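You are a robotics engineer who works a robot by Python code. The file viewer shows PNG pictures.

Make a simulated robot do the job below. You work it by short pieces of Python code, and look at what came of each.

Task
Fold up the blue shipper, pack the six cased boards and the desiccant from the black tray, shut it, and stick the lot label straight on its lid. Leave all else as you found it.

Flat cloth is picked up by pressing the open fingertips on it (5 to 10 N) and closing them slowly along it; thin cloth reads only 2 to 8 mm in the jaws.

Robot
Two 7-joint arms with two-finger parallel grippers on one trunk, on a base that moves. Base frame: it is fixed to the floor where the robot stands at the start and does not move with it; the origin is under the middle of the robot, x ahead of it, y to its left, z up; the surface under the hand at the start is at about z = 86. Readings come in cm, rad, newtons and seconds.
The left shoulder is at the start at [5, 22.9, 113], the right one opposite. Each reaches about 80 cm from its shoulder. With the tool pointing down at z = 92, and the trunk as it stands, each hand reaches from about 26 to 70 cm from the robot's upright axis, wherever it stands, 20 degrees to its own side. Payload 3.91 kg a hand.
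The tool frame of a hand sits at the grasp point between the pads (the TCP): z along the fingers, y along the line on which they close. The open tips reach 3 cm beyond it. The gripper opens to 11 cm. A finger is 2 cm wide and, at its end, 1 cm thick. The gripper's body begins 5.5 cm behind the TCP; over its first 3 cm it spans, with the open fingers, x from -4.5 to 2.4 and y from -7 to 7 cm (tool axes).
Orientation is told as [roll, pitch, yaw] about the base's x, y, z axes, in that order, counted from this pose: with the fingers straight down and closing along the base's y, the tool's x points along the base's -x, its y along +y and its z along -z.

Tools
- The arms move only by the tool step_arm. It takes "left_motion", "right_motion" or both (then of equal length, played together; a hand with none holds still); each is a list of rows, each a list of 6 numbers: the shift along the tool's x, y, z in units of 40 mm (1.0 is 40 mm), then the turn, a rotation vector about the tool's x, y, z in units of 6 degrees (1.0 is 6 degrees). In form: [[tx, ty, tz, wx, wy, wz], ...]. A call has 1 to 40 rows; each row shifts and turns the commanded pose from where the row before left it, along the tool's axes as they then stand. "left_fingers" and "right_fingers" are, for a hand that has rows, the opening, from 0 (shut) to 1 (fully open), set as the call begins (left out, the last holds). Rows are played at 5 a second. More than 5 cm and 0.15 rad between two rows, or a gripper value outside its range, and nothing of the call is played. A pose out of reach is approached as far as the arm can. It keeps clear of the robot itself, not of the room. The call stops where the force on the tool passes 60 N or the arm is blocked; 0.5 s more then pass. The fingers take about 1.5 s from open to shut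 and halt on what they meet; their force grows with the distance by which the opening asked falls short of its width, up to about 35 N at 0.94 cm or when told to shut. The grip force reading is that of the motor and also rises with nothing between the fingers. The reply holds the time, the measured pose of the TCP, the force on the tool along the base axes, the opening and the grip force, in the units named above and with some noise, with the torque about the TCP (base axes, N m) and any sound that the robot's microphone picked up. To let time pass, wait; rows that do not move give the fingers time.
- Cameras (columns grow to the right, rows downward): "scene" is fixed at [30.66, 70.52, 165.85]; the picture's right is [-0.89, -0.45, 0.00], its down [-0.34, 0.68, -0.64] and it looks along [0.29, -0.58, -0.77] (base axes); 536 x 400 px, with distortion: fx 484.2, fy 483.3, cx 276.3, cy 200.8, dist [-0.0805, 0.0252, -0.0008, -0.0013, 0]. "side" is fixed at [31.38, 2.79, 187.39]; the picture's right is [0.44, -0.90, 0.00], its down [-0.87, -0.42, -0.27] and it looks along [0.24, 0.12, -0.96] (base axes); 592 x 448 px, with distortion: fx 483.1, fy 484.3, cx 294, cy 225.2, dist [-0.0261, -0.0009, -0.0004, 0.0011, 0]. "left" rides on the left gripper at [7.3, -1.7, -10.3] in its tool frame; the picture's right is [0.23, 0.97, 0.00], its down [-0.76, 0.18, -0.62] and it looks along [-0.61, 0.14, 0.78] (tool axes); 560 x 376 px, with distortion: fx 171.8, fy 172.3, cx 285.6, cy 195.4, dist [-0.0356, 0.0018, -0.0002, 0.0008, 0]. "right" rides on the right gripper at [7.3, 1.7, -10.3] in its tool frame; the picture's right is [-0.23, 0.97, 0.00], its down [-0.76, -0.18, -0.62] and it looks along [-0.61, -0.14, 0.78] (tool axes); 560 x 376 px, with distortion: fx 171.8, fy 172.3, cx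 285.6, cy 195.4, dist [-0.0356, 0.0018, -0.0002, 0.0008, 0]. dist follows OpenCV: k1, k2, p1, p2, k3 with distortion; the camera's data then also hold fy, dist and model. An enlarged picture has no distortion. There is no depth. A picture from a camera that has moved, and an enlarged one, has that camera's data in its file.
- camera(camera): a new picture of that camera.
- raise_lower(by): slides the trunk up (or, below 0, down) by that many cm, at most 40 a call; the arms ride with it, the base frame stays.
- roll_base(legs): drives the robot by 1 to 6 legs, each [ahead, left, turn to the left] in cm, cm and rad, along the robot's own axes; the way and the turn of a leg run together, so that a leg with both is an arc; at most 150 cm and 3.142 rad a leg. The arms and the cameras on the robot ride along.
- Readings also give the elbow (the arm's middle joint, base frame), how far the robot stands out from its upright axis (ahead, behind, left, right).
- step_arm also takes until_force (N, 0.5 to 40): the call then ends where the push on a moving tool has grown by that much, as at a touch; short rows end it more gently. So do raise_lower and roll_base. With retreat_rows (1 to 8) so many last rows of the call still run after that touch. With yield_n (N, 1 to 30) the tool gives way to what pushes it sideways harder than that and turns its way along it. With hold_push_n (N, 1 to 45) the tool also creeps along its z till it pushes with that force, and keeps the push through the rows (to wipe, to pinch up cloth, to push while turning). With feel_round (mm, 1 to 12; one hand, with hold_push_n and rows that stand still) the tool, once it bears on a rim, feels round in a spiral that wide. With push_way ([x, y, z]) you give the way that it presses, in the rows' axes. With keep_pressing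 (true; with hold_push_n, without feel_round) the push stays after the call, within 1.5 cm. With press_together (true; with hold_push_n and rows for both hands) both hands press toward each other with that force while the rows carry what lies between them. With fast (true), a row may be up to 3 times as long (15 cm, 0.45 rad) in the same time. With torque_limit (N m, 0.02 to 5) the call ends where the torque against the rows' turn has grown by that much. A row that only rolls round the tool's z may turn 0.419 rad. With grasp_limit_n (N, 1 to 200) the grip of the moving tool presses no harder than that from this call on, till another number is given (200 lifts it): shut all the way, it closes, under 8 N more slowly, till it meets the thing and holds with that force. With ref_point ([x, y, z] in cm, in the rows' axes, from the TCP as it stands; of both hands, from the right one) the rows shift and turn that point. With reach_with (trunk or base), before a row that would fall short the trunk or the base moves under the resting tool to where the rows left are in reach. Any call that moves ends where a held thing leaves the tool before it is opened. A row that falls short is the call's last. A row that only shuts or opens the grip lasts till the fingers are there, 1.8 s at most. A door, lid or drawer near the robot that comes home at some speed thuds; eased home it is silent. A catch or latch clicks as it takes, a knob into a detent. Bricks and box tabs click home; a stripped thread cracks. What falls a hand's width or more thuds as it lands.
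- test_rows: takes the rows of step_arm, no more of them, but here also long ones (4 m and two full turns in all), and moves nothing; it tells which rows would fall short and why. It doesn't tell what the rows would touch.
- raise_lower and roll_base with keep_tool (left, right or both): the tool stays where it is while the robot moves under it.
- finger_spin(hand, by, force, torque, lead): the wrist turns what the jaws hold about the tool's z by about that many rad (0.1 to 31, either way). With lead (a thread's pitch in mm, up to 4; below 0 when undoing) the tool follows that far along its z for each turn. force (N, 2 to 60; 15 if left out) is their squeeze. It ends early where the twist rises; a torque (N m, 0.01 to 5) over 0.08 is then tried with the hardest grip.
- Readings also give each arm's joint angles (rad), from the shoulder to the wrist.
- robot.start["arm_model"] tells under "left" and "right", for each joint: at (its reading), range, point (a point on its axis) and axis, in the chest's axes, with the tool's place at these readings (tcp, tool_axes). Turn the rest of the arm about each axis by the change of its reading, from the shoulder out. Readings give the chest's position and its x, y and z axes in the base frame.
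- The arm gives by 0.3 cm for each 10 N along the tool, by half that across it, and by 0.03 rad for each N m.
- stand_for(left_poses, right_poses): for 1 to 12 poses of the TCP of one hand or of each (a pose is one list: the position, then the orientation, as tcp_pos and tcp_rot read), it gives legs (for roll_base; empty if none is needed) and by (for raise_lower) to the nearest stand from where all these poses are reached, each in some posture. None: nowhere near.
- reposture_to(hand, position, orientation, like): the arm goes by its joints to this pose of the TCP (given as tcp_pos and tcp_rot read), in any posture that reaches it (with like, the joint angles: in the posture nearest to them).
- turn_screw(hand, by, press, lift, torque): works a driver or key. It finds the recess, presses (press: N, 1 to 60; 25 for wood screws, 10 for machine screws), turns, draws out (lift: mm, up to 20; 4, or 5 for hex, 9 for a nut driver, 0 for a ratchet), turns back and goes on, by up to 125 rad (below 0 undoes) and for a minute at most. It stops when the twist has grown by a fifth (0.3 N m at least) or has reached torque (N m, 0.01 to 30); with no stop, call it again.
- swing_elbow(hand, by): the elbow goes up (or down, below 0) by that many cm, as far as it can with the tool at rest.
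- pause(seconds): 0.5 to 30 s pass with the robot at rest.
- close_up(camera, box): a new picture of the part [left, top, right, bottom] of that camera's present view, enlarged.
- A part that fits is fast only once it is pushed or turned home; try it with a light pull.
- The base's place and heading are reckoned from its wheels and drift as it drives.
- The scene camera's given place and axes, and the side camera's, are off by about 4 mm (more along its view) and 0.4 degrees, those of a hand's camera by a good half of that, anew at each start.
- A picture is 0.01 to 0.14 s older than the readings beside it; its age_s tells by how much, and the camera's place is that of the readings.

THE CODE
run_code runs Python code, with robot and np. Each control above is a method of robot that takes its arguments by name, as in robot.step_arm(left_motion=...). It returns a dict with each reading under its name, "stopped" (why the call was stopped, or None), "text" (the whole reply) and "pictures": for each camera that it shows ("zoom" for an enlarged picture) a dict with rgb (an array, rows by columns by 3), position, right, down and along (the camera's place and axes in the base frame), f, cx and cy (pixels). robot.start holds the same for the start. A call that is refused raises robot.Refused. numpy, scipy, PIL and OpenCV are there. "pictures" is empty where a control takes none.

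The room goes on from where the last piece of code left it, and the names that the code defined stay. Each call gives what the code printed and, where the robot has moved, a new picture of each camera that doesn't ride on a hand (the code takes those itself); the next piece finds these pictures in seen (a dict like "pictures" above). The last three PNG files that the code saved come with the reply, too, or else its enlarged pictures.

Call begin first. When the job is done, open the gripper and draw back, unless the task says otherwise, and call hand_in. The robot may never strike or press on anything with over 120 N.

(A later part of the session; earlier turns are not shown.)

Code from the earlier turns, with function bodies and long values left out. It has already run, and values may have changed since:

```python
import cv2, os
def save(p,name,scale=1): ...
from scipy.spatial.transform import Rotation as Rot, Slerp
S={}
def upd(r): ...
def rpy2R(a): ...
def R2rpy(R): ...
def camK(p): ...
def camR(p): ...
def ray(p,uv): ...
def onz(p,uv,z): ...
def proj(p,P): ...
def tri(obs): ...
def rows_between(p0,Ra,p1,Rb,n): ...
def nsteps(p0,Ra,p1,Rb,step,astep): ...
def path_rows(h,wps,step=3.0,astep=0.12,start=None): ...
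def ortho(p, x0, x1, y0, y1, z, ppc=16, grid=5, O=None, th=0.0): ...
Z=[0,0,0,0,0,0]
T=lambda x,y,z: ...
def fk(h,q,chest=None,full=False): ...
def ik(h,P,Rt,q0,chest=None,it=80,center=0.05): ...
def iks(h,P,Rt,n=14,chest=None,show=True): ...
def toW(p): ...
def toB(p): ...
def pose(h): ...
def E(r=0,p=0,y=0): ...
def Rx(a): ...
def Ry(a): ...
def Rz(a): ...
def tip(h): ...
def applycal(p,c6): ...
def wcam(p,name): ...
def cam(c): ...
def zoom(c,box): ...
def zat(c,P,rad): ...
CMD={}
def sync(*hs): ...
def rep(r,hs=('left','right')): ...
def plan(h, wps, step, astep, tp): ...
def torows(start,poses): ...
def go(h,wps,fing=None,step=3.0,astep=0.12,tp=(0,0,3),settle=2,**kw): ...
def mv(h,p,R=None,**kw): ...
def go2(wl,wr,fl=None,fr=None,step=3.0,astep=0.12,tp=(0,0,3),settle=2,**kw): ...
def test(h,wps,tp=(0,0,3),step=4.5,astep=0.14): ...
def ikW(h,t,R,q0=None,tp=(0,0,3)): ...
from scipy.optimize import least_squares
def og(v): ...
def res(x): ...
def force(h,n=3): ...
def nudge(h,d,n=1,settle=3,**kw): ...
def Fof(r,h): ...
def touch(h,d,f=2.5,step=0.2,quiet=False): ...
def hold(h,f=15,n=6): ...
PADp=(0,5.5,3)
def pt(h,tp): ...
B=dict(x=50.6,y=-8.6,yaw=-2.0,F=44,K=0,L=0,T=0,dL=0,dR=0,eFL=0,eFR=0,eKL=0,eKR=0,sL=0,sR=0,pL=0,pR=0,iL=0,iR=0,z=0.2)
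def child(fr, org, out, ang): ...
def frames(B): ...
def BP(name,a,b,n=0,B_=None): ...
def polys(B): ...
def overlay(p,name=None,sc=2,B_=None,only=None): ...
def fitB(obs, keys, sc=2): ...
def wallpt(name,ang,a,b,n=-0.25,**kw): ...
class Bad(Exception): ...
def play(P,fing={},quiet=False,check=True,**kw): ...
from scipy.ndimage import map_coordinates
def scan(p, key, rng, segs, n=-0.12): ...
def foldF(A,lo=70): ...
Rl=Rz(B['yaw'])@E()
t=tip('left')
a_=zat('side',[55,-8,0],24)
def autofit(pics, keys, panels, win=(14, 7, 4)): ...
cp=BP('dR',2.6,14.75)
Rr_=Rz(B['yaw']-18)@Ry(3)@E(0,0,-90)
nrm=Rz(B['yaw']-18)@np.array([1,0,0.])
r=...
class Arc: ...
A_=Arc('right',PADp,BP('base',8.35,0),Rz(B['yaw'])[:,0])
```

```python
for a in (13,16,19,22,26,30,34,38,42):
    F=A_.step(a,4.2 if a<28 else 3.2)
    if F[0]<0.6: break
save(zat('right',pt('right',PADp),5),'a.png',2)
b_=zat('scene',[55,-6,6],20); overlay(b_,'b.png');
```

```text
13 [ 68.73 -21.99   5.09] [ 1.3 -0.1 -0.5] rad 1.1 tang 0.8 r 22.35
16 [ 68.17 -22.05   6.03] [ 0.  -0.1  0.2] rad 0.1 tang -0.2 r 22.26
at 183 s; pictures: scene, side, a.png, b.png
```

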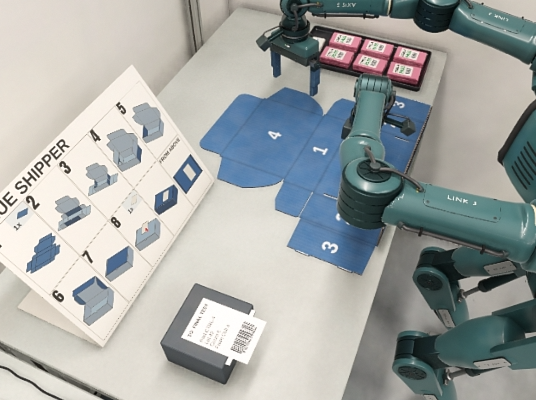

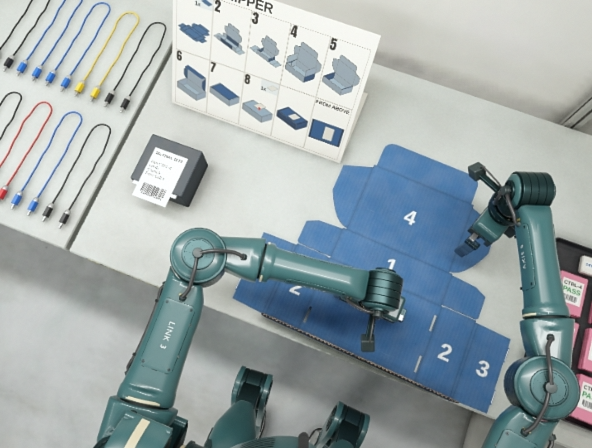

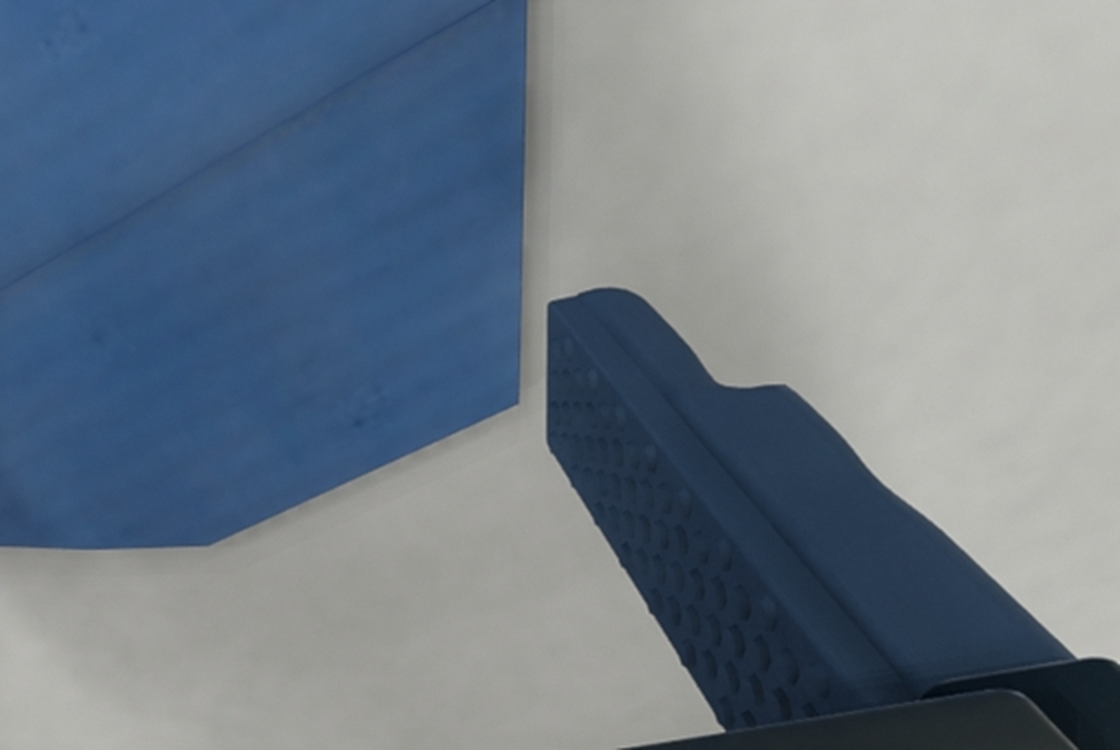

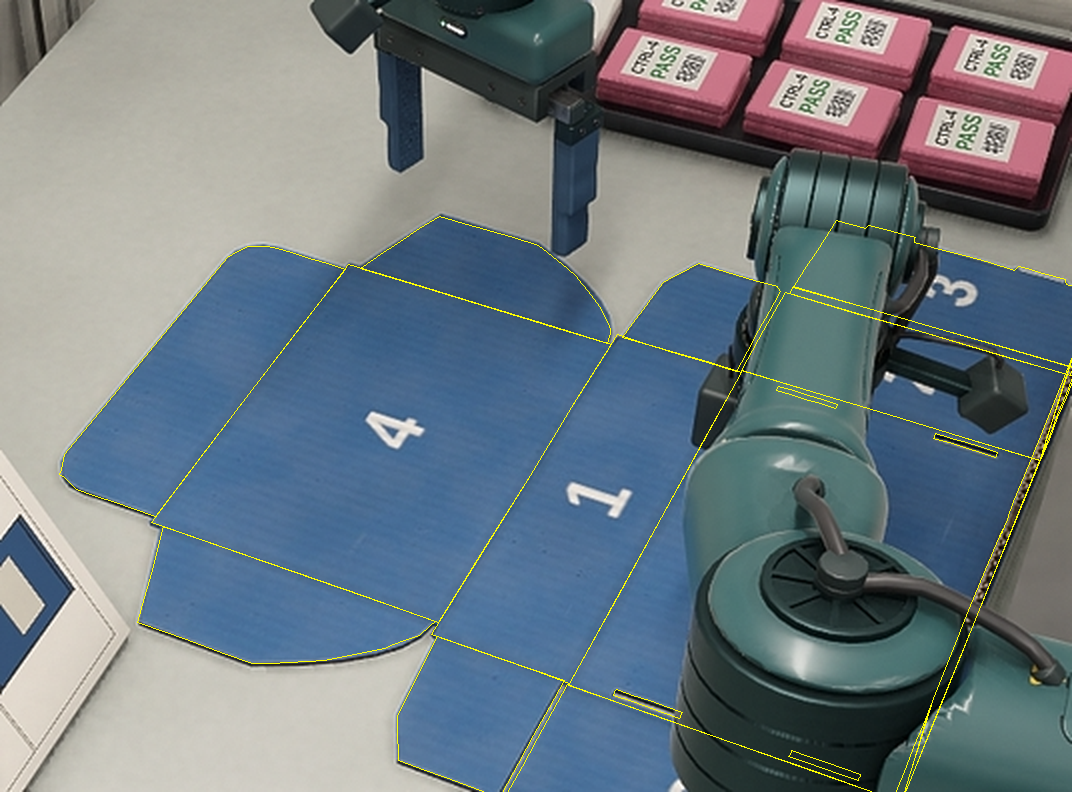

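```python
Rr_=Rz(B['yaw']-10)@Ry(3)@E(0,0,-90); nrm=Rz(B['yaw']-10)@np.array([1,0,0.])
r=go('right',[(cp+nrm*0.9+[0,0,2.5],Rr_),(cp+nrm*0.9+[0,0,0.7],Rr_)],tp=PADp,settle=4)
r=touch('right',[0,0,-1.4],2.5,step=0.15); print(pt('right',PADp))
r=nudge('right',[0,0,-0.04]); print(Fof(r,'right').round(1))
for i in range(3):
    r=upd(robot.step_arm(right_motion=[Z]*4,right_fingers=0.0,grasp_limit_n=3)); rep(r,('right',))
    if r['right_grip_width']<8.3: 
        r=upd(robot.step_arm(right_motion=[Z]*2,right_fingers=1.0)); break
print(r['text'])
```

```text
right tip [ 64.47 -20.67   1.  ] rpy [  -2.8    0.1 -103.7] F [0.2 0.2 0.1] M [0.   0.   0.04] w 11.01 g 0.0 elb [ 36. -25.  25.]
right tip [ 64.62 -20.89   0.2 ] rpy [  -2.8    0.1 -103.7] F [-0.1  0.7  0.1] M [-0.02  0.   -0.01] w 11.01 g 0.0 elb [ 36. -24.  25.]
  !! stopped in row 8 (right hand): the force on the tool changed by as much as was asked; the commanded pose now lies on the row's line, as far along as the tool got
[ 69.96052385 -22.19658759  -0.06043678]
[-1.1 -0.9  1.4]
right tip [ 64.63 -20.76   0.27] rpy [  -2.7   -0.2 -103.5] F [ 3.4 -0.7 -0.1] M [-0.01 -0.13 -0.03] w 9.77 g 1.7 elb [ 36. -23.  25.]
right tip [ 64.63 -20.76   0.27] rpy [  -2.7   -0.2 -103.5] F [ 3.8 -1.  -0.1] M [-0.01 -0.09 -0.06] w 9.77 g 2.0 elb [ 36. -23.  25.]
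right tip [ 64.62 -20.76   0.27] rpy [  -2.8   -0.2 -103.5] F [ 3.9 -1.1 -0.2] M [-0.02 -0.16 -0.02] w 9.77 g 1.7 elb [ 36. -23.  25.]
t: 195.6
left_tcp_pos: [47.98, -5.39, 89.2]
left_tcp_rot: [0.0, -0.006, 0.028]
left_ft_force: [0.7, 2.1, 24.2]
left_mean force: [-0.09, 2.16, 24.99]
left_still pressing with: 25
left_moment: [0.16, 0.05, -0.01]
left_grip_width: 10.99
left_grip_force: 0.0
left_joint angles: [1.574, 0.131, -1.709, 1.567, -1.571, 1.431, -1.773]
left_elbow: [39.03, 23.15, 112.36]
right_tcp_pos: [72.33, -20.26, 89.35]
right_tcp_rot: [-0.049, -0.003, -1.719]
right_ft_force: [4.3, -0.2, -0.1]
right_mean force: [3.99, -0.72, -0.17]
right_moment: [-0.01, -0.16, -0.02]
right_grip_width: 9.77
right_grip_force: 1.7
right_joint angles: [1.518, 0.077, -1.761, 0.204, -1.375, 1.527, -1.203]
right_elbow: [43.65, -24.91, 110.62]
right joints allow a turn about the tool's z of: [4.189, -1.745]
trunk travel left (down, up): [-34.5, 15.8]
robot x, y, heading: [6.19, -5.19, 0.101]
stands out: [71.7, 29.5, 30.5, 29.5]
chest position: [5.62, -5.22, 112.68]
chest axes: [[0.9955, 0.0944, 0.0013], [-0.0944, 0.9955, -0.0003], [-0.0013, 0.0002, 1.0]]
stops so far: 1
at 196 s; pictures: scene, side
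```

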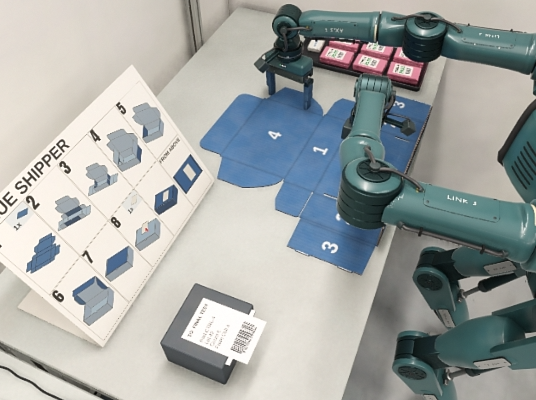

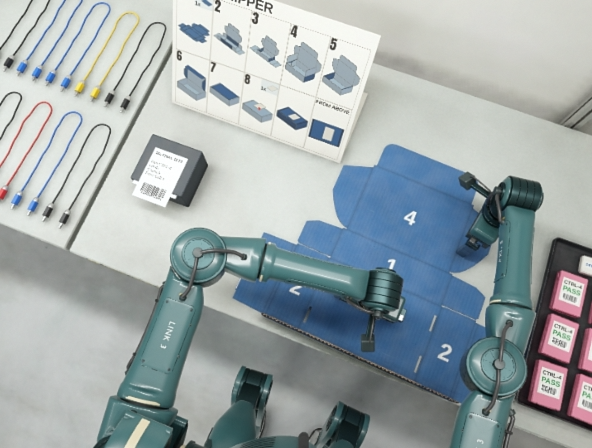

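```python
tpA=(0,S['right_grip_width']/2,3)
A_=Arc('right',tpA,BP('base',8.35,0),Rz(B['yaw'])[:,0]); print(A_.r)
for a in (1.5,4,7,10,13,16,20,24,28,32,36,40):
    F=A_.step(a,None); print('   w',S['right_grip_width'])
    if F[0]<0.6: break
save(zat('right',pt('right',PADp),5),'a.png',2)
b_=zat('scene',[55,-6,6],20); overlay(b_,'b.png');
```

```text
22.381922863995467
1.5 [ 69.44 -22.08   0.52] [ 5.  -1.7 -0.3] rad 5.1 tang 0.5 r 22.38
   w 9.36
4 [ 69.39 -22.18   1.63] [ 4.3 -3.8  0.1] rad 4.5 tang 0.3 r 22.38
   w 9.38
7 [ 69.32 -22.1    2.69] [ 3.9 -3.9 -0. ] rad 4.1 tang 0.5 r 22.38
   w 9.38
10 [ 69.17 -21.97   3.82] [ 4.3 -3.5  0.1] rad 4.4 tang 0.7 r 22.38
   w 9.38
13 [ 69.17 -22.19   5.03] [ 5.6 -2.7  0.6] rad 5.7 tang 0.7 r 22.38
   w 8.89
16 [ 68.75 -22.2    6.21] [ 6.5 -3.4  0.9] rad 6.7 tang 1.0 r 22.38
   w 8.89
20 [ 68.38 -22.01   7.72] [ 5.7 -3.5  1.2] rad 5.9 tang 0.9 r 22.38
   w 8.86
24 [ 67.6  -22.13   9.08] [ 5.8 -3.8  0.9] rad 5.9 tang 1.6 r 22.38
   w 8.86
28 [ 66.86 -21.68  10.41] [ 0.  -0.   0.1] rad 0.1 tang -0.1 r 22.38
   w 7.59
at 211 s; pictures: scene, side, a.png, b.png
```

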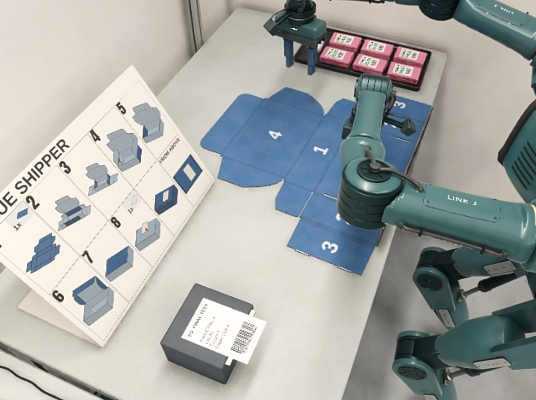

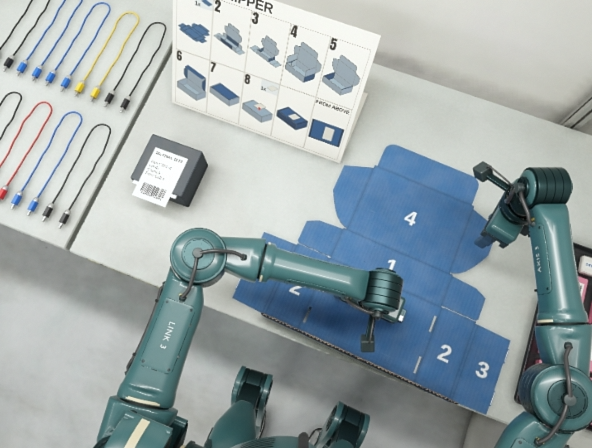

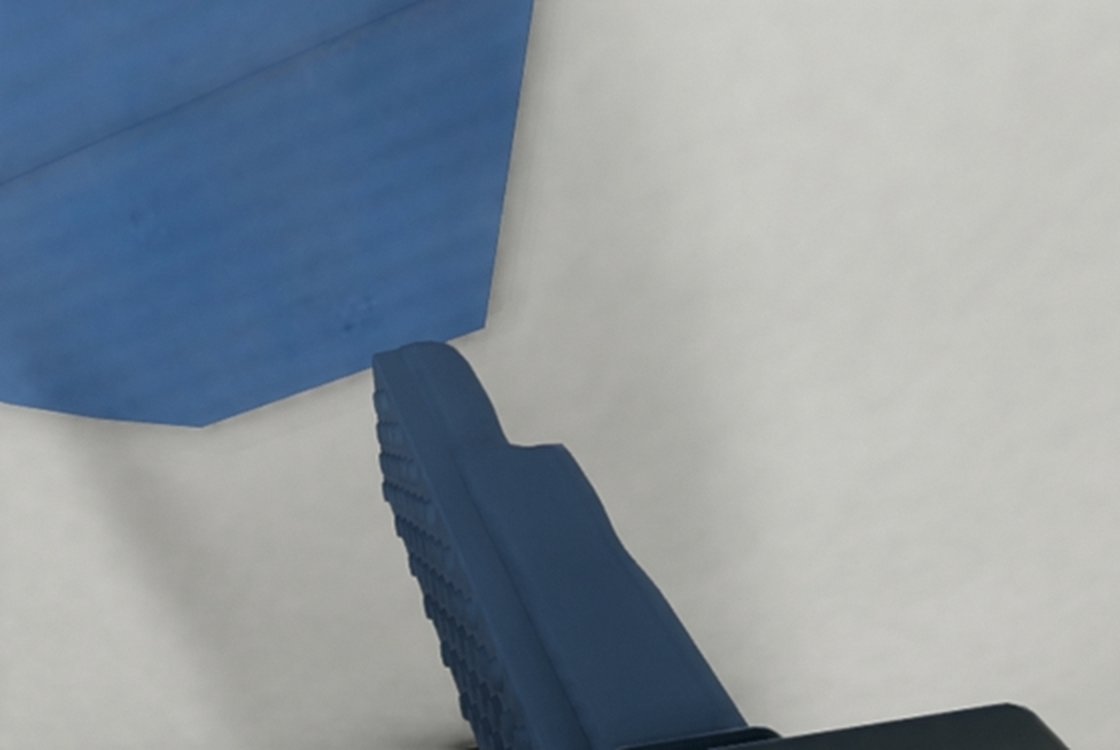

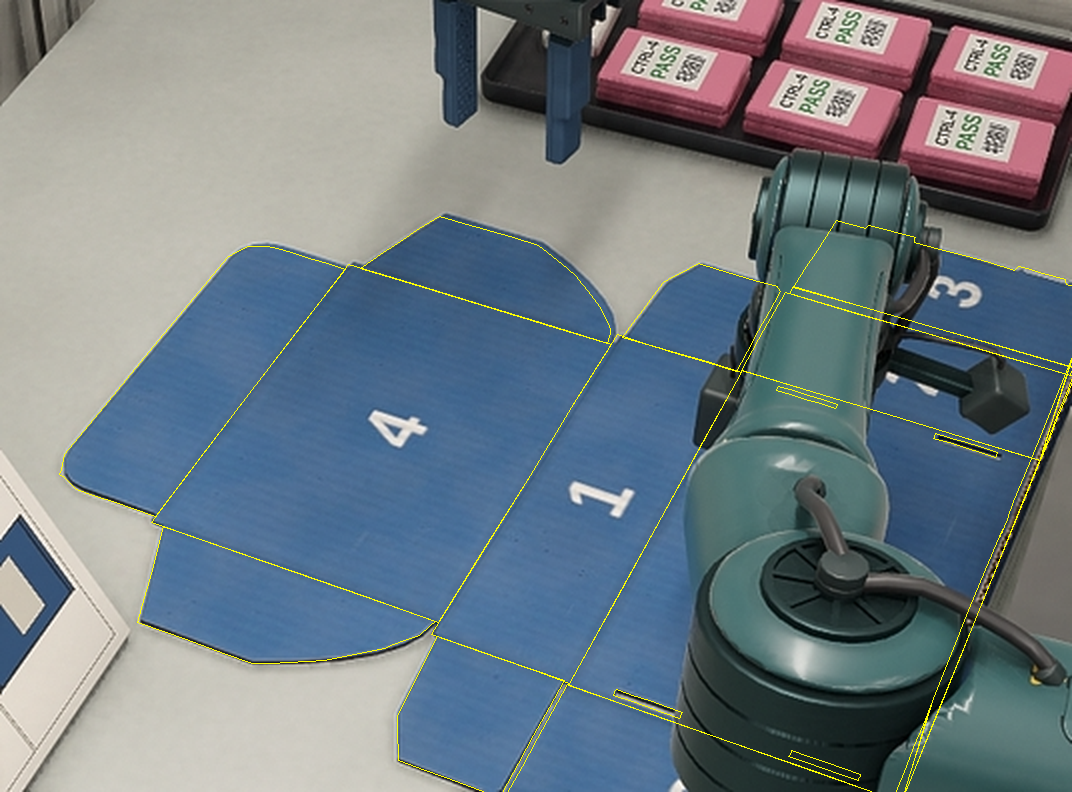

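```python
r=upd(robot.step_arm(right_motion=[Z]*8,right_fingers=1.0,grasp_limit_n=200)); sync('right')
r=mv('right',[52,-36,12],E(0,0,-60))
a_=zat('side',[55,-8,0],24); autofit([a_],['x','y','yaw'],['T','dL','dR','eKL','eKR','iR'])
cp=BP('dR',3.0,14.62); print(cp)
ez=B['yaw']-18.2
Rr_=Rz(ez-4)@Ry(3)@E(0,0,-90); nrm=Rz(ez)@np.array([1,0,0.])
r=go('right',[(cp+nrm*0.9+[-3,-3,6],Rr_),(cp+nrm*0.9+[0,0,0.7],Rr_)],tp=PADp,settle=4)
r=touch('right',[0,0,-1.4],2.5,step=0.15); print(pt('right',PADp))
r=nudge('right',[0,0,-0.06]); print(Fof(r,'right').round(1))
r=upd(robot.step_arm(right_motion=[Z]*6,right_fingers=0.0,grasp_limit_n=3)); rep(r,('right',))
tpA=(0,S['right_grip_width']/2,3)
A_=Arc('right',tpA,BP('base',8.35,0),Rz(B['yaw'])[:,0]); print(A_.r)
for a in (1.5,4,6):
    F=A_.step(a,None); print('   w',S['right_grip_width'])
    if F[0]<0.6: break
save(zat('right',pt('right',(0,S['right_grip_width']/2,3)),3.5),'a.png',2)
```

```text
right tip [ 51.96 -35.71  12.27] rpy [ -0.1   0.2 -59.9] F [0.1 0.  0.3] M [-0.01  0.03 -0.03] w 11.02 g 0.0 elb [ 24. -47.  31.]
{'x': 39.42, 'y': -5.82, 'yaw': -3.78} n 172 med px 0.43
[ 68.75812131 -22.44028994   0.2       ]
right tip [ 64.6  -20.24   1.38] rpy [  -3.     0.1 -115.7] F [ 0.3 -0.2  0. ] M [ 0.01 -0.02 -0.01] w 11.02 g 0.1 elb [ 36. -24.  25.]
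right tip [ 64.68 -20.39   0.17] rpy [  -3.     0.1 -115.8] F [-0.2  0.   0.8] M [ 0.01 -0.01  0.01] w 11.02 g 0.2 elb [ 36. -23.  24.]
  !! stopped in row 10 (right hand): the force on the tool changed by as much as was asked; the commanded pose now lies on the row's line, as far along as the tool got
[ 69.62641699 -22.77672536  -0.11714939]
[-0.   0.1  0. ]
right tip [ 64.79 -20.51   0.18] rpy [  -2.8    0.  -116.1] F [ 4.1 -0.8 -0.2] M [-0.04 -0.18  0.13] w 9.25 g 3.2 elb [ 36. -23.  24.]
22.098594077945553
1.5 [ 69.08 -22.53   0.49] [ 5.6 -0.9 -0.5] rad 5.6 tang 0.6 r 22.10
   w 9.25
4 [ 68.87 -22.51   1.58] [ 5.1 -1.5  0.3] rad 5.2 tang 0.1 r 22.10
   w 9.25
6 [ 68.87 -22.46   2.31] [ 3.5 -1.7  0.3] rad 3.6 tang 0.1 r 22.10
   w 9.21
at 235 s; pictures: scene, side, a.png
```

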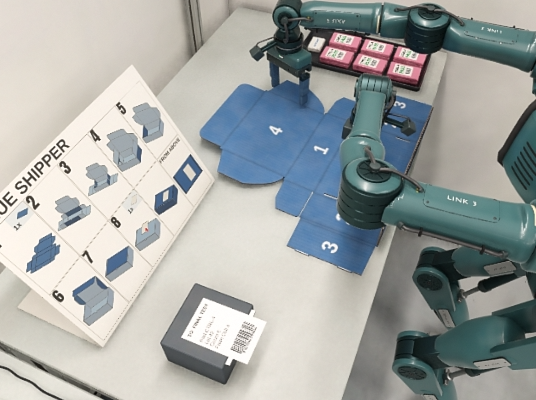

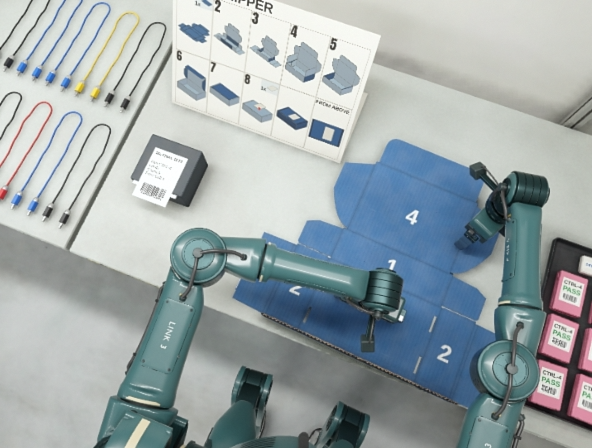

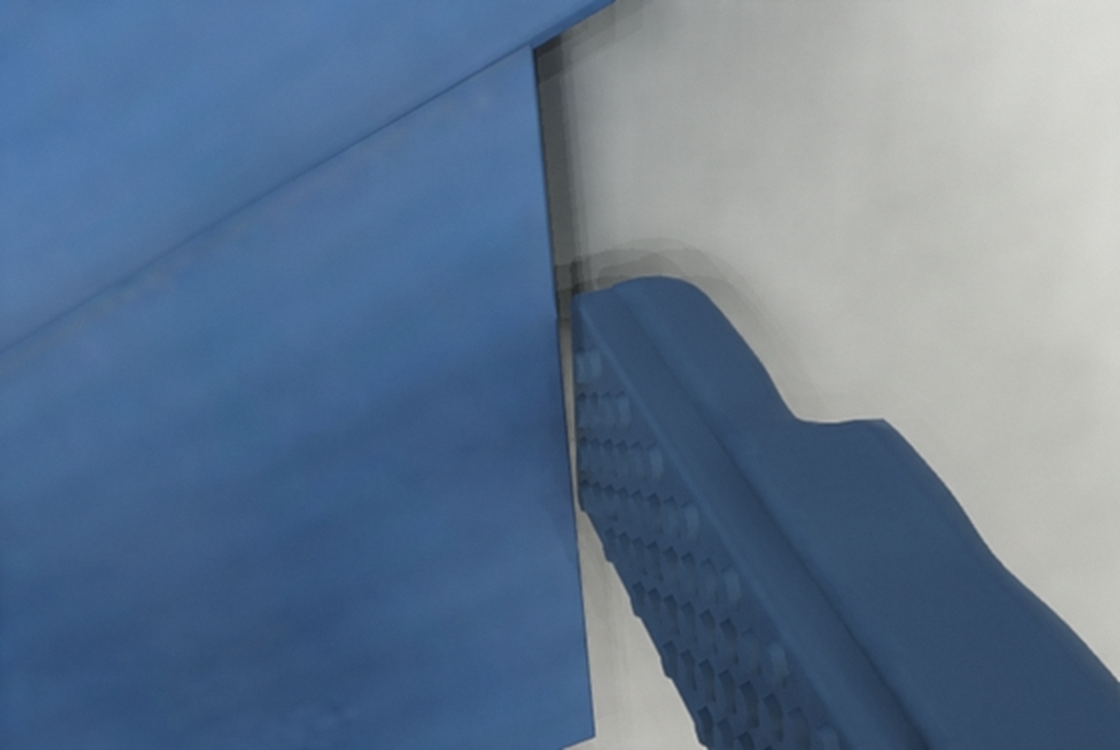

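```python
def rotat(h,tp,Rw=None,Rt=None,n=4,label=''):
    p,R=CMD[h]; R1=(Rw@R) if Rw is not None else R@Rt
    r=go(h,[(None,R1,n)],tp=tp,settle=3,quiet=True); print(label,pt(h,tp).round(2),Fof(r,h).round(1),'w',S[h+'_grip_width']); return r
hw=lambda: S['right_grip_width']/2
r=rotat('right',(-1,hw(),3),Rw=Rz(4),n=2,label='align')
r=rotat('right',(1,hw(),3),Rw=Rz(4),n=2,label='inner')
p,R=CMD['right']
ax=Rz(ez)@np.array([1,0,0.]); print(ax,R[:,1])
Rw=Rot.from_rotvec(ax*np.radians(22)).as_matrix(); print((Rw@R).round(2))
r=rotat('right',(1,hw(),3),Rw=Rw,n=8,label='roll')
save(zat('right',pt('right',(0,hw(),3)),3.5),'a.png',2)
```

```text
align [ 68.35 -23.36   2.52] [ 4.8 -1.9  0. ] w 9.25
inner [ 69.32 -21.6    2.45] [ 6.2 -3.   0.4] w 8.8
[ 0.92731456 -0.37428292  0.        ] [ 0.95075515 -0.30538218 -0.05297516]
[[ 0.28  0.96  0.09]
 [ 0.88 -0.29  0.36]
 [ 0.37 -0.02 -0.93]]
roll [ 69.06 -21.64   2.34] [ 7.  -3.2  0.2] w 8.81
at 244 s; pictures: scene, side, a.png
```

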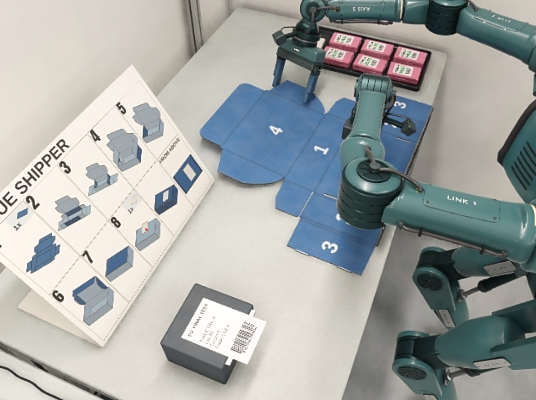

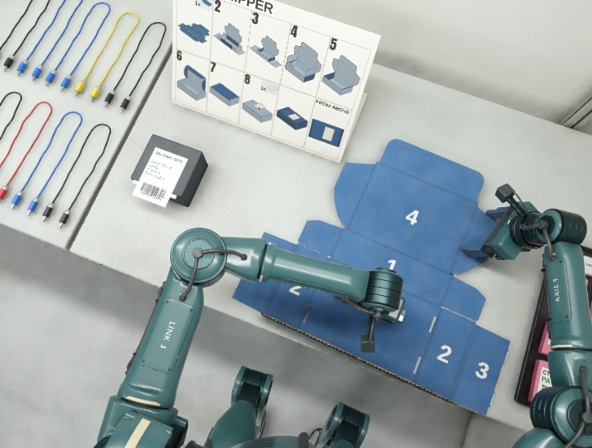

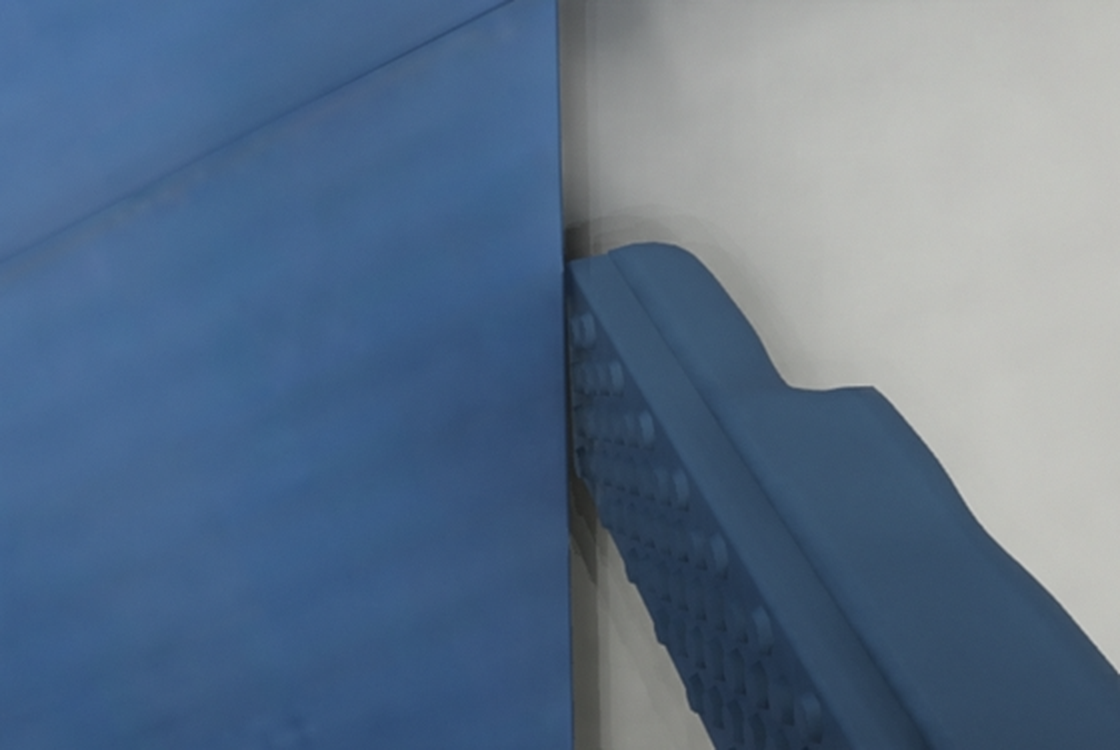

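```python
r=rotat('right',(1,hw(),3),Rw=Rz(-4),n=2,label='align')
r=rotat('right',(-1,hw(),2.2),Rw=Rz(-5),n=2,label='outer')
tpA=(-1,hw(),2.2); p,R=CMD['right']; t=p+R@np.array(tpA); out=Rz(B['yaw'])[:,0]
A_=Arc('right',tpA,BP('base',8.35,0),out)
dx=A_.r; dz=t[2]-0.1; A_.c[2]=0.1; A_.r=np.hypot(dx,dz); A_.a=np.degrees(np.arctan2(dz,dx)); print(A_.r,A_.a)
for a in (9,13,17,21,25,29,33,37,41,45):
    F=A_.step(a,None); print('   w',S['right_grip_width'])
    if F[0]<0.6: break
save(zat('right',pt('right',(0,hw(),3)),5),'a.png',2)
b_=zat('scene',[55,-6,6],20); overlay(b_,'b.png');
```

```text
align [ 69.08 -21.64   2.41] [ 7.9 -2.8  0.7] w 8.81
outer [ 68.3  -23.57   2.41] [ 5.8 -2.6  0.2] w 8.79
21.464096628670145 5.573482887165851
9 [ 67.93 -23.5    3.39] [ 4.6 -2.9  0.3] rad 4.8 tang 0.4 r 21.46
   w 8.76
13 [ 67.79 -23.57   5.11] [ 4.8 -4.1  0.6] rad 5.0 tang 0.5 r 21.46
   w 8.78
17 [ 67.39 -23.44   6.47] [ 3.9 -3.3 -0.1] rad 3.9 tang 1.3 r 21.46
   w 8.78
21 [ 66.86 -23.43   7.88] [ 2.9 -3.5  0.1] rad 2.9 tang 1.0 r 21.46
   w 8.77
25 [ 66.28 -23.42   9.4 ] [ 3.5 -3.7  0.2] rad 3.5 tang 1.4 r 21.46
   w 8.43
29 [ 65.66 -23.45  10.6 ] [ 3.7 -4.1  0.3] rad 3.6 tang 1.6 r 21.46
   w 8.42
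33 [ 64.79 -23.3   11.97] [ 2.9 -2.5  0.5] rad 2.8 tang 1.2 r 21.46
   w 8.42
37 [ 63.81 -23.22  13.13] [ 3.1 -2.1  0.7] rad 3.0 tang 1.4 r 21.46
   w 8.42
41 [ 63.02 -23.31  14.3 ] [ 3.2 -4.1  1.3] rad 3.5 tang 1.3 r 21.46
   w 7.65
45 [ 61.8  -23.17  15.48] [ 2.2 -4.5  0.9] rad 2.4 tang 1.1 r 21.46
   w 7.61
at 263 s; pictures: scene, side, a.png, b.png
```

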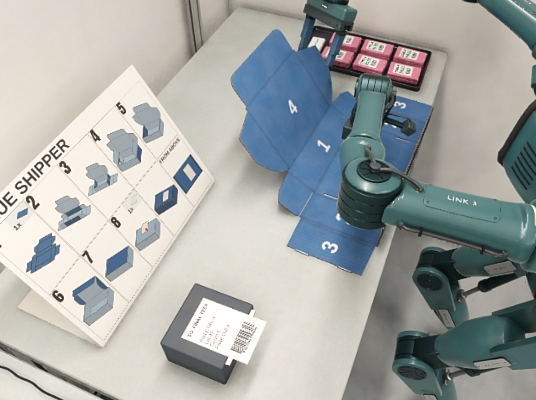

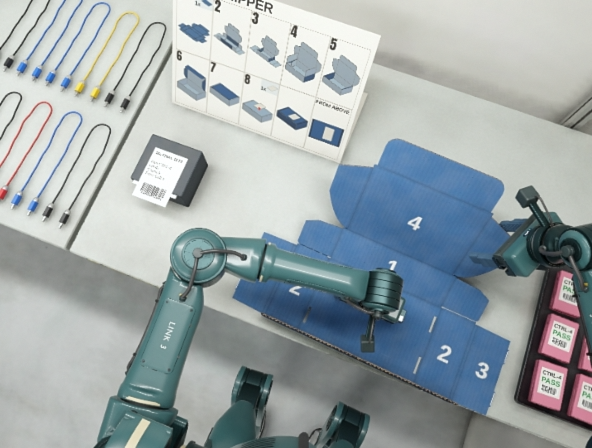

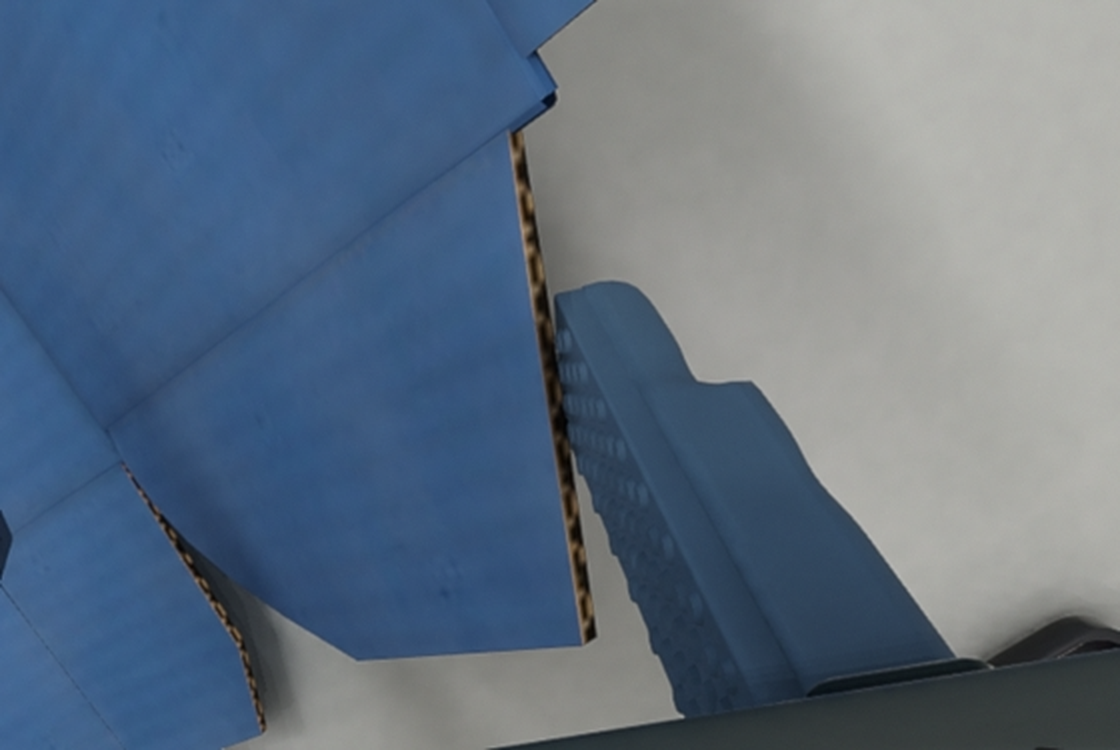

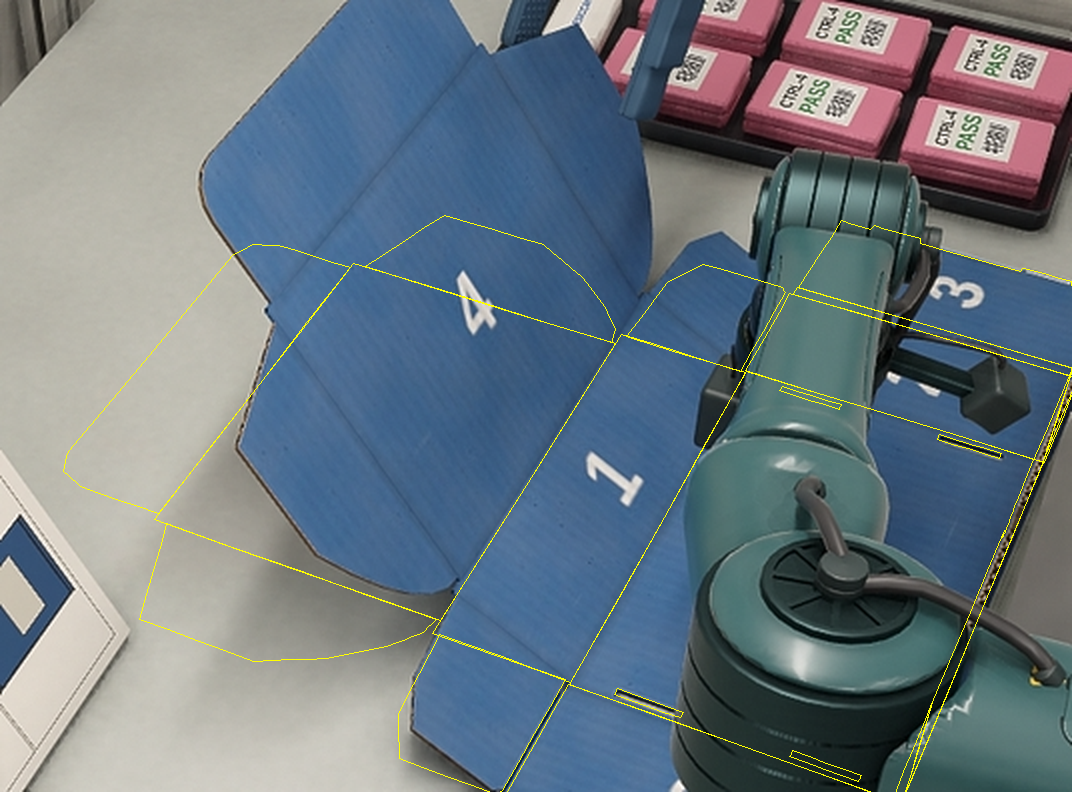

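```python
B.update(K=25,L=30)
fitB([(b_,'K',7.4,12.55,(457,581)),(b_,'L',16.35,11.65,(270,313)),(b_,'dL',6.4,13.5,(241,443)),(b_,'L',16.35,-11.65,(483,46)),(b_,'eKR',5.5,6.7,(722,232))],['K','L'])
fitB([(b_,'dR',6.4,13.5,(581,27))],['dR'])
overlay(b_,'b.png'); print(S['text'])
```

```text
{'K': 40.81, 'L': 7.46} res cm [0.59 0.71 0.43 0.69 1.13]
{'dR': 10.42} res cm [1.07]
t: 260.7
left_tcp_pos: [47.74, -5.34, 89.32]
left_tcp_rot: [-0.001, -0.004, 0.024]
left_ft_force: [-2.3, 2.1, 26.1]
left_mean force: [-2.0, 2.61, 24.75]
left_still pressing with: 25
left_moment: [0.12, 0.09, -0.17]
left_grip_width: 10.98
left_grip_force: 0.0
left_joint angles: [1.574, 0.131, -1.707, 1.569, -1.567, 1.435, -1.777]
left_elbow: [39.03, 23.15, 112.36]
right_tcp_pos: [65.58, -21.2, 104.06]
right_tcp_rot: [-0.02, 0.379, -1.951]
right_ft_force: [3.2, -4.0, -0.1]
right_mean force: [2.54, -4.32, 0.93]
right_moment: [-0.1, -0.12, -0.11]
right_grip_width: 7.61
right_grip_force: 1.8
right_joint angles: [1.735, 0.723, -1.545, 1.267, -1.279, 1.422, -0.545]
right_elbow: [39.21, -44.08, 116.62]
right joints allow a turn about the tool's z of: [3.665, -2.443]
trunk travel left (down, up): [-34.4, 15.9]
robot x, y, heading: [6.19, -5.19, 0.101]
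stands out: [63.5, 29.5, 30.5, 48.0]
chest position: [5.62, -5.15, 112.45]
chest axes: [[0.9955, 0.0944, 0.0017], [-0.0944, 0.9955, 0.0], [-0.0017, -0.0002, 1.0]]
stops so far: 1
at 263 s; pictures: b.png
```

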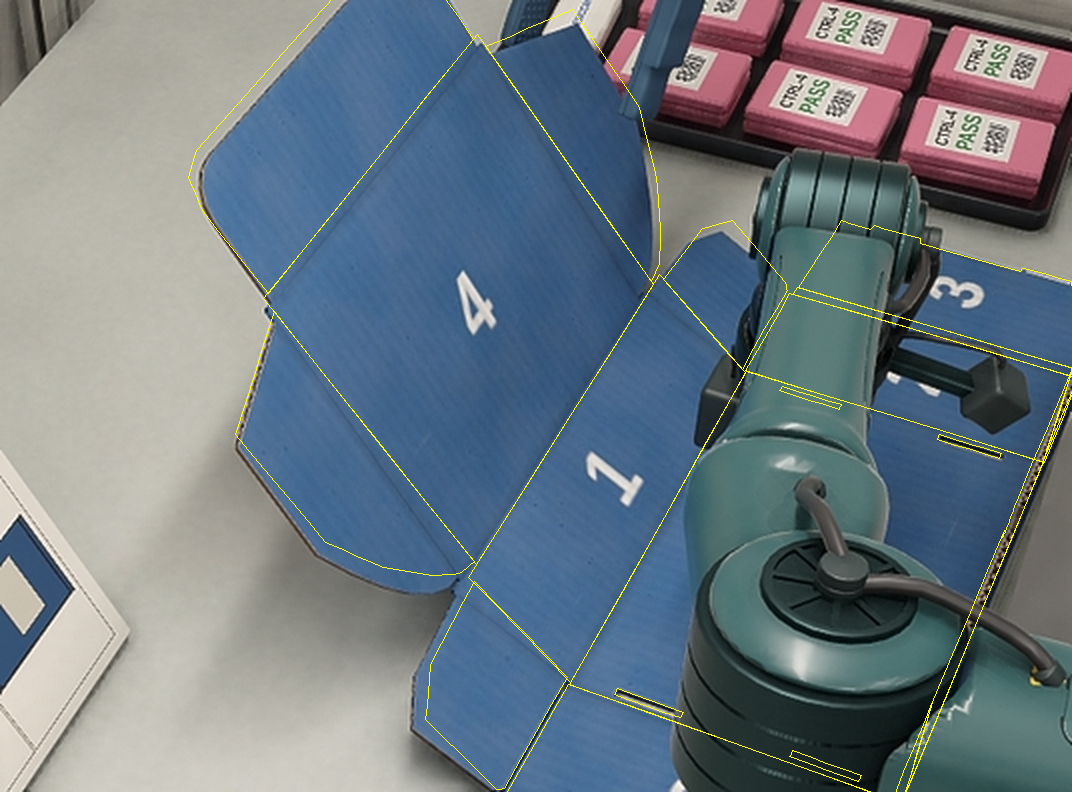

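```python
a_=zat('side',[55,-8,5],24); B.update(K=31,L=20,dR=10)
autofit([a_,b_],['x','y','yaw','K','L','dR'],['T','dL','dR','eKL','eKR','iR','slot1','slot3'])
overlay(a_,'a.png');overlay(b_,'b.png');
```

```text
{'x': 39.31, 'y': -5.79, 'yaw': -3.88, 'K': 28.17, 'L': 24.81, 'dR': 12.96} n 289 med px 0.40
at 265 s; pictures: a.png, b.png
```

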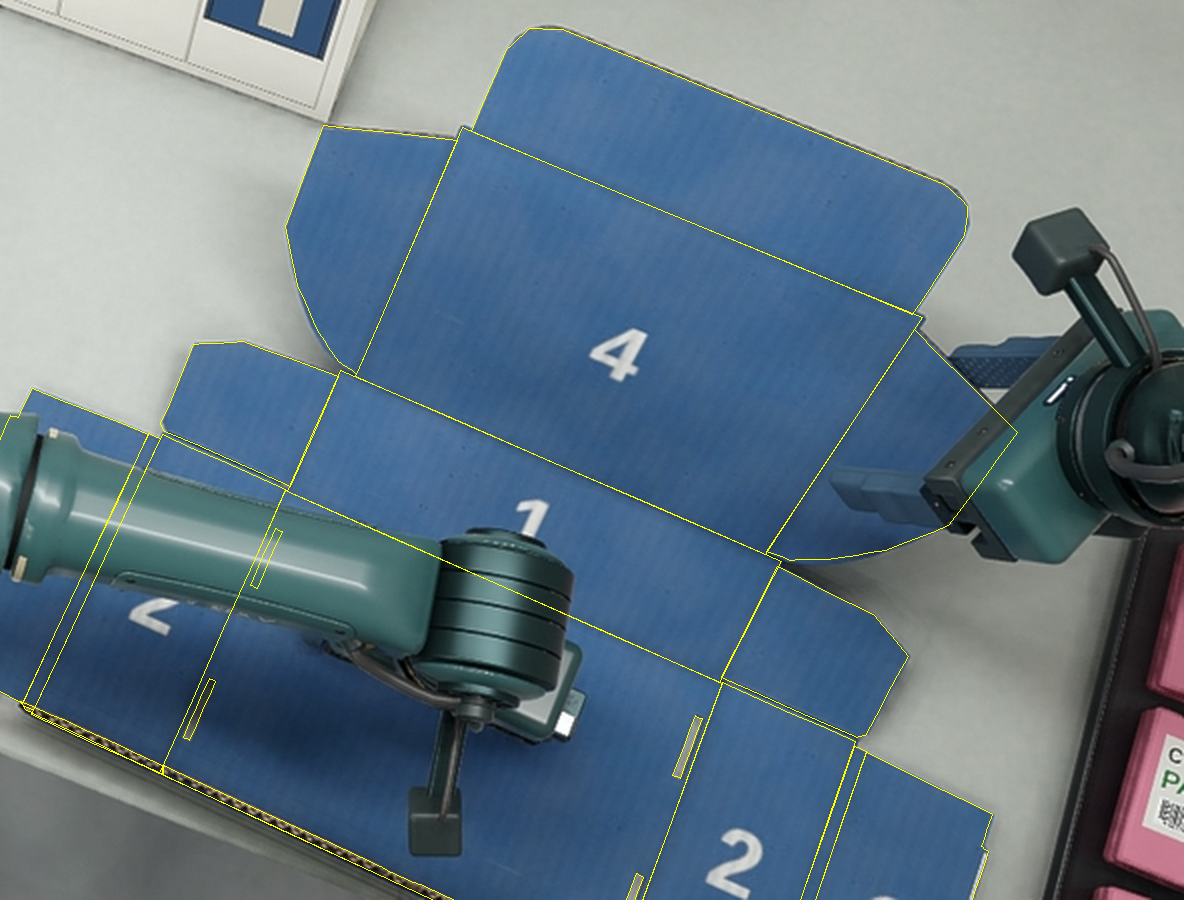

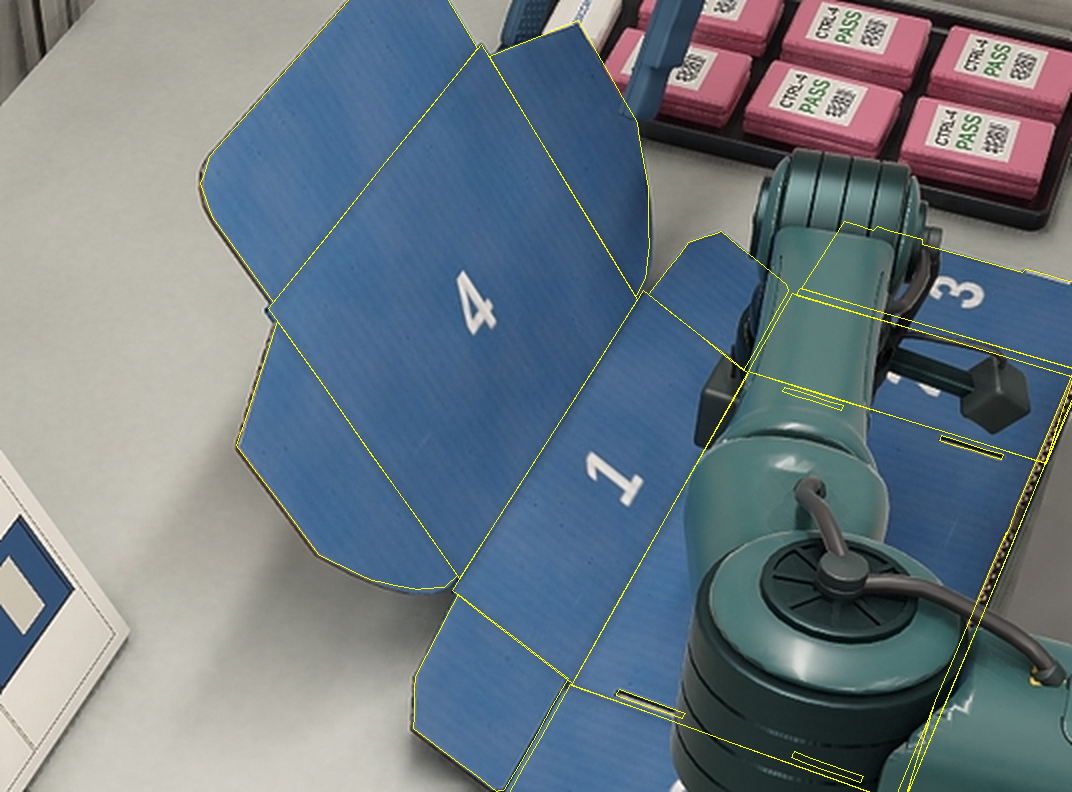

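```python
r=upd(robot.step_arm(right_motion=[Z]*4,right_fingers=0.71,grasp_limit_n=200)); rep(r,('right',))
A_.c[1]-=0.2
for a in (48,52,56,60,64,68):
    F=A_.step(a,0.8,gain=0.08,lim=0.15)
    if F[0]<0.4: break
B.update(K=55,L=18,dR=8)
a_=zat('side',[52,-8,8],24); b_=zat('scene',[52,-6,10],22)
autofit([a_,b_],['x','y','yaw','K','L','dR'],['T','dL','dR','eKL','eKR','iR','slot1','slot3'],win=(25,14,7,4))
overlay(a_,'a.png');overlay(b_,'b.png'); save(zat('right',pt('right',(0,hw(),3)),5),'c.png')
```

```text
right tip [ 58.62 -20.03  15.17] rpy [  -1.1   21.8 -117. ] F [ 1.8 -0.7  0.2] M [-0.   -0.03 -0.01] w 7.84 g 1.2 elb [ 30. -42.  31.]
48 [ 61.05 -23.13  16.24] [ 2.1 -2.2  0.7] rad 2.0 tang 1.2 r 21.46
52 [ 60.   -22.96  17.23] [ 0.7 -1.3 -0.7] rad -0.1 tang 1.0 r 21.56
56 [ 58.7  -22.78  18.08] [ 1.5 -1.8  0.1] rad 0.9 tang 1.3 r 21.49
60 [ 57.41 -22.69  18.88] [ 1.2 -0.  -0.8] rad -0.1 tang 1.5 r 21.50
64 [ 56.11 -22.63  19.52] [ 1.5 -0.2  0.8] rad 1.4 tang 1.0 r 21.43
68 [ 54.78 -22.67  20.38] [ 1.2 -1.1  0. ] rad 0.5 tang 1.2 r 21.47
{'x': 39.25, 'y': -5.79, 'yaw': -3.75, 'K': 48.72, 'L': 29.09, 'dR': 8.55} n 303 med px 0.48
at 275 s; pictures: scene, side, a.png, b.png, c.png
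```

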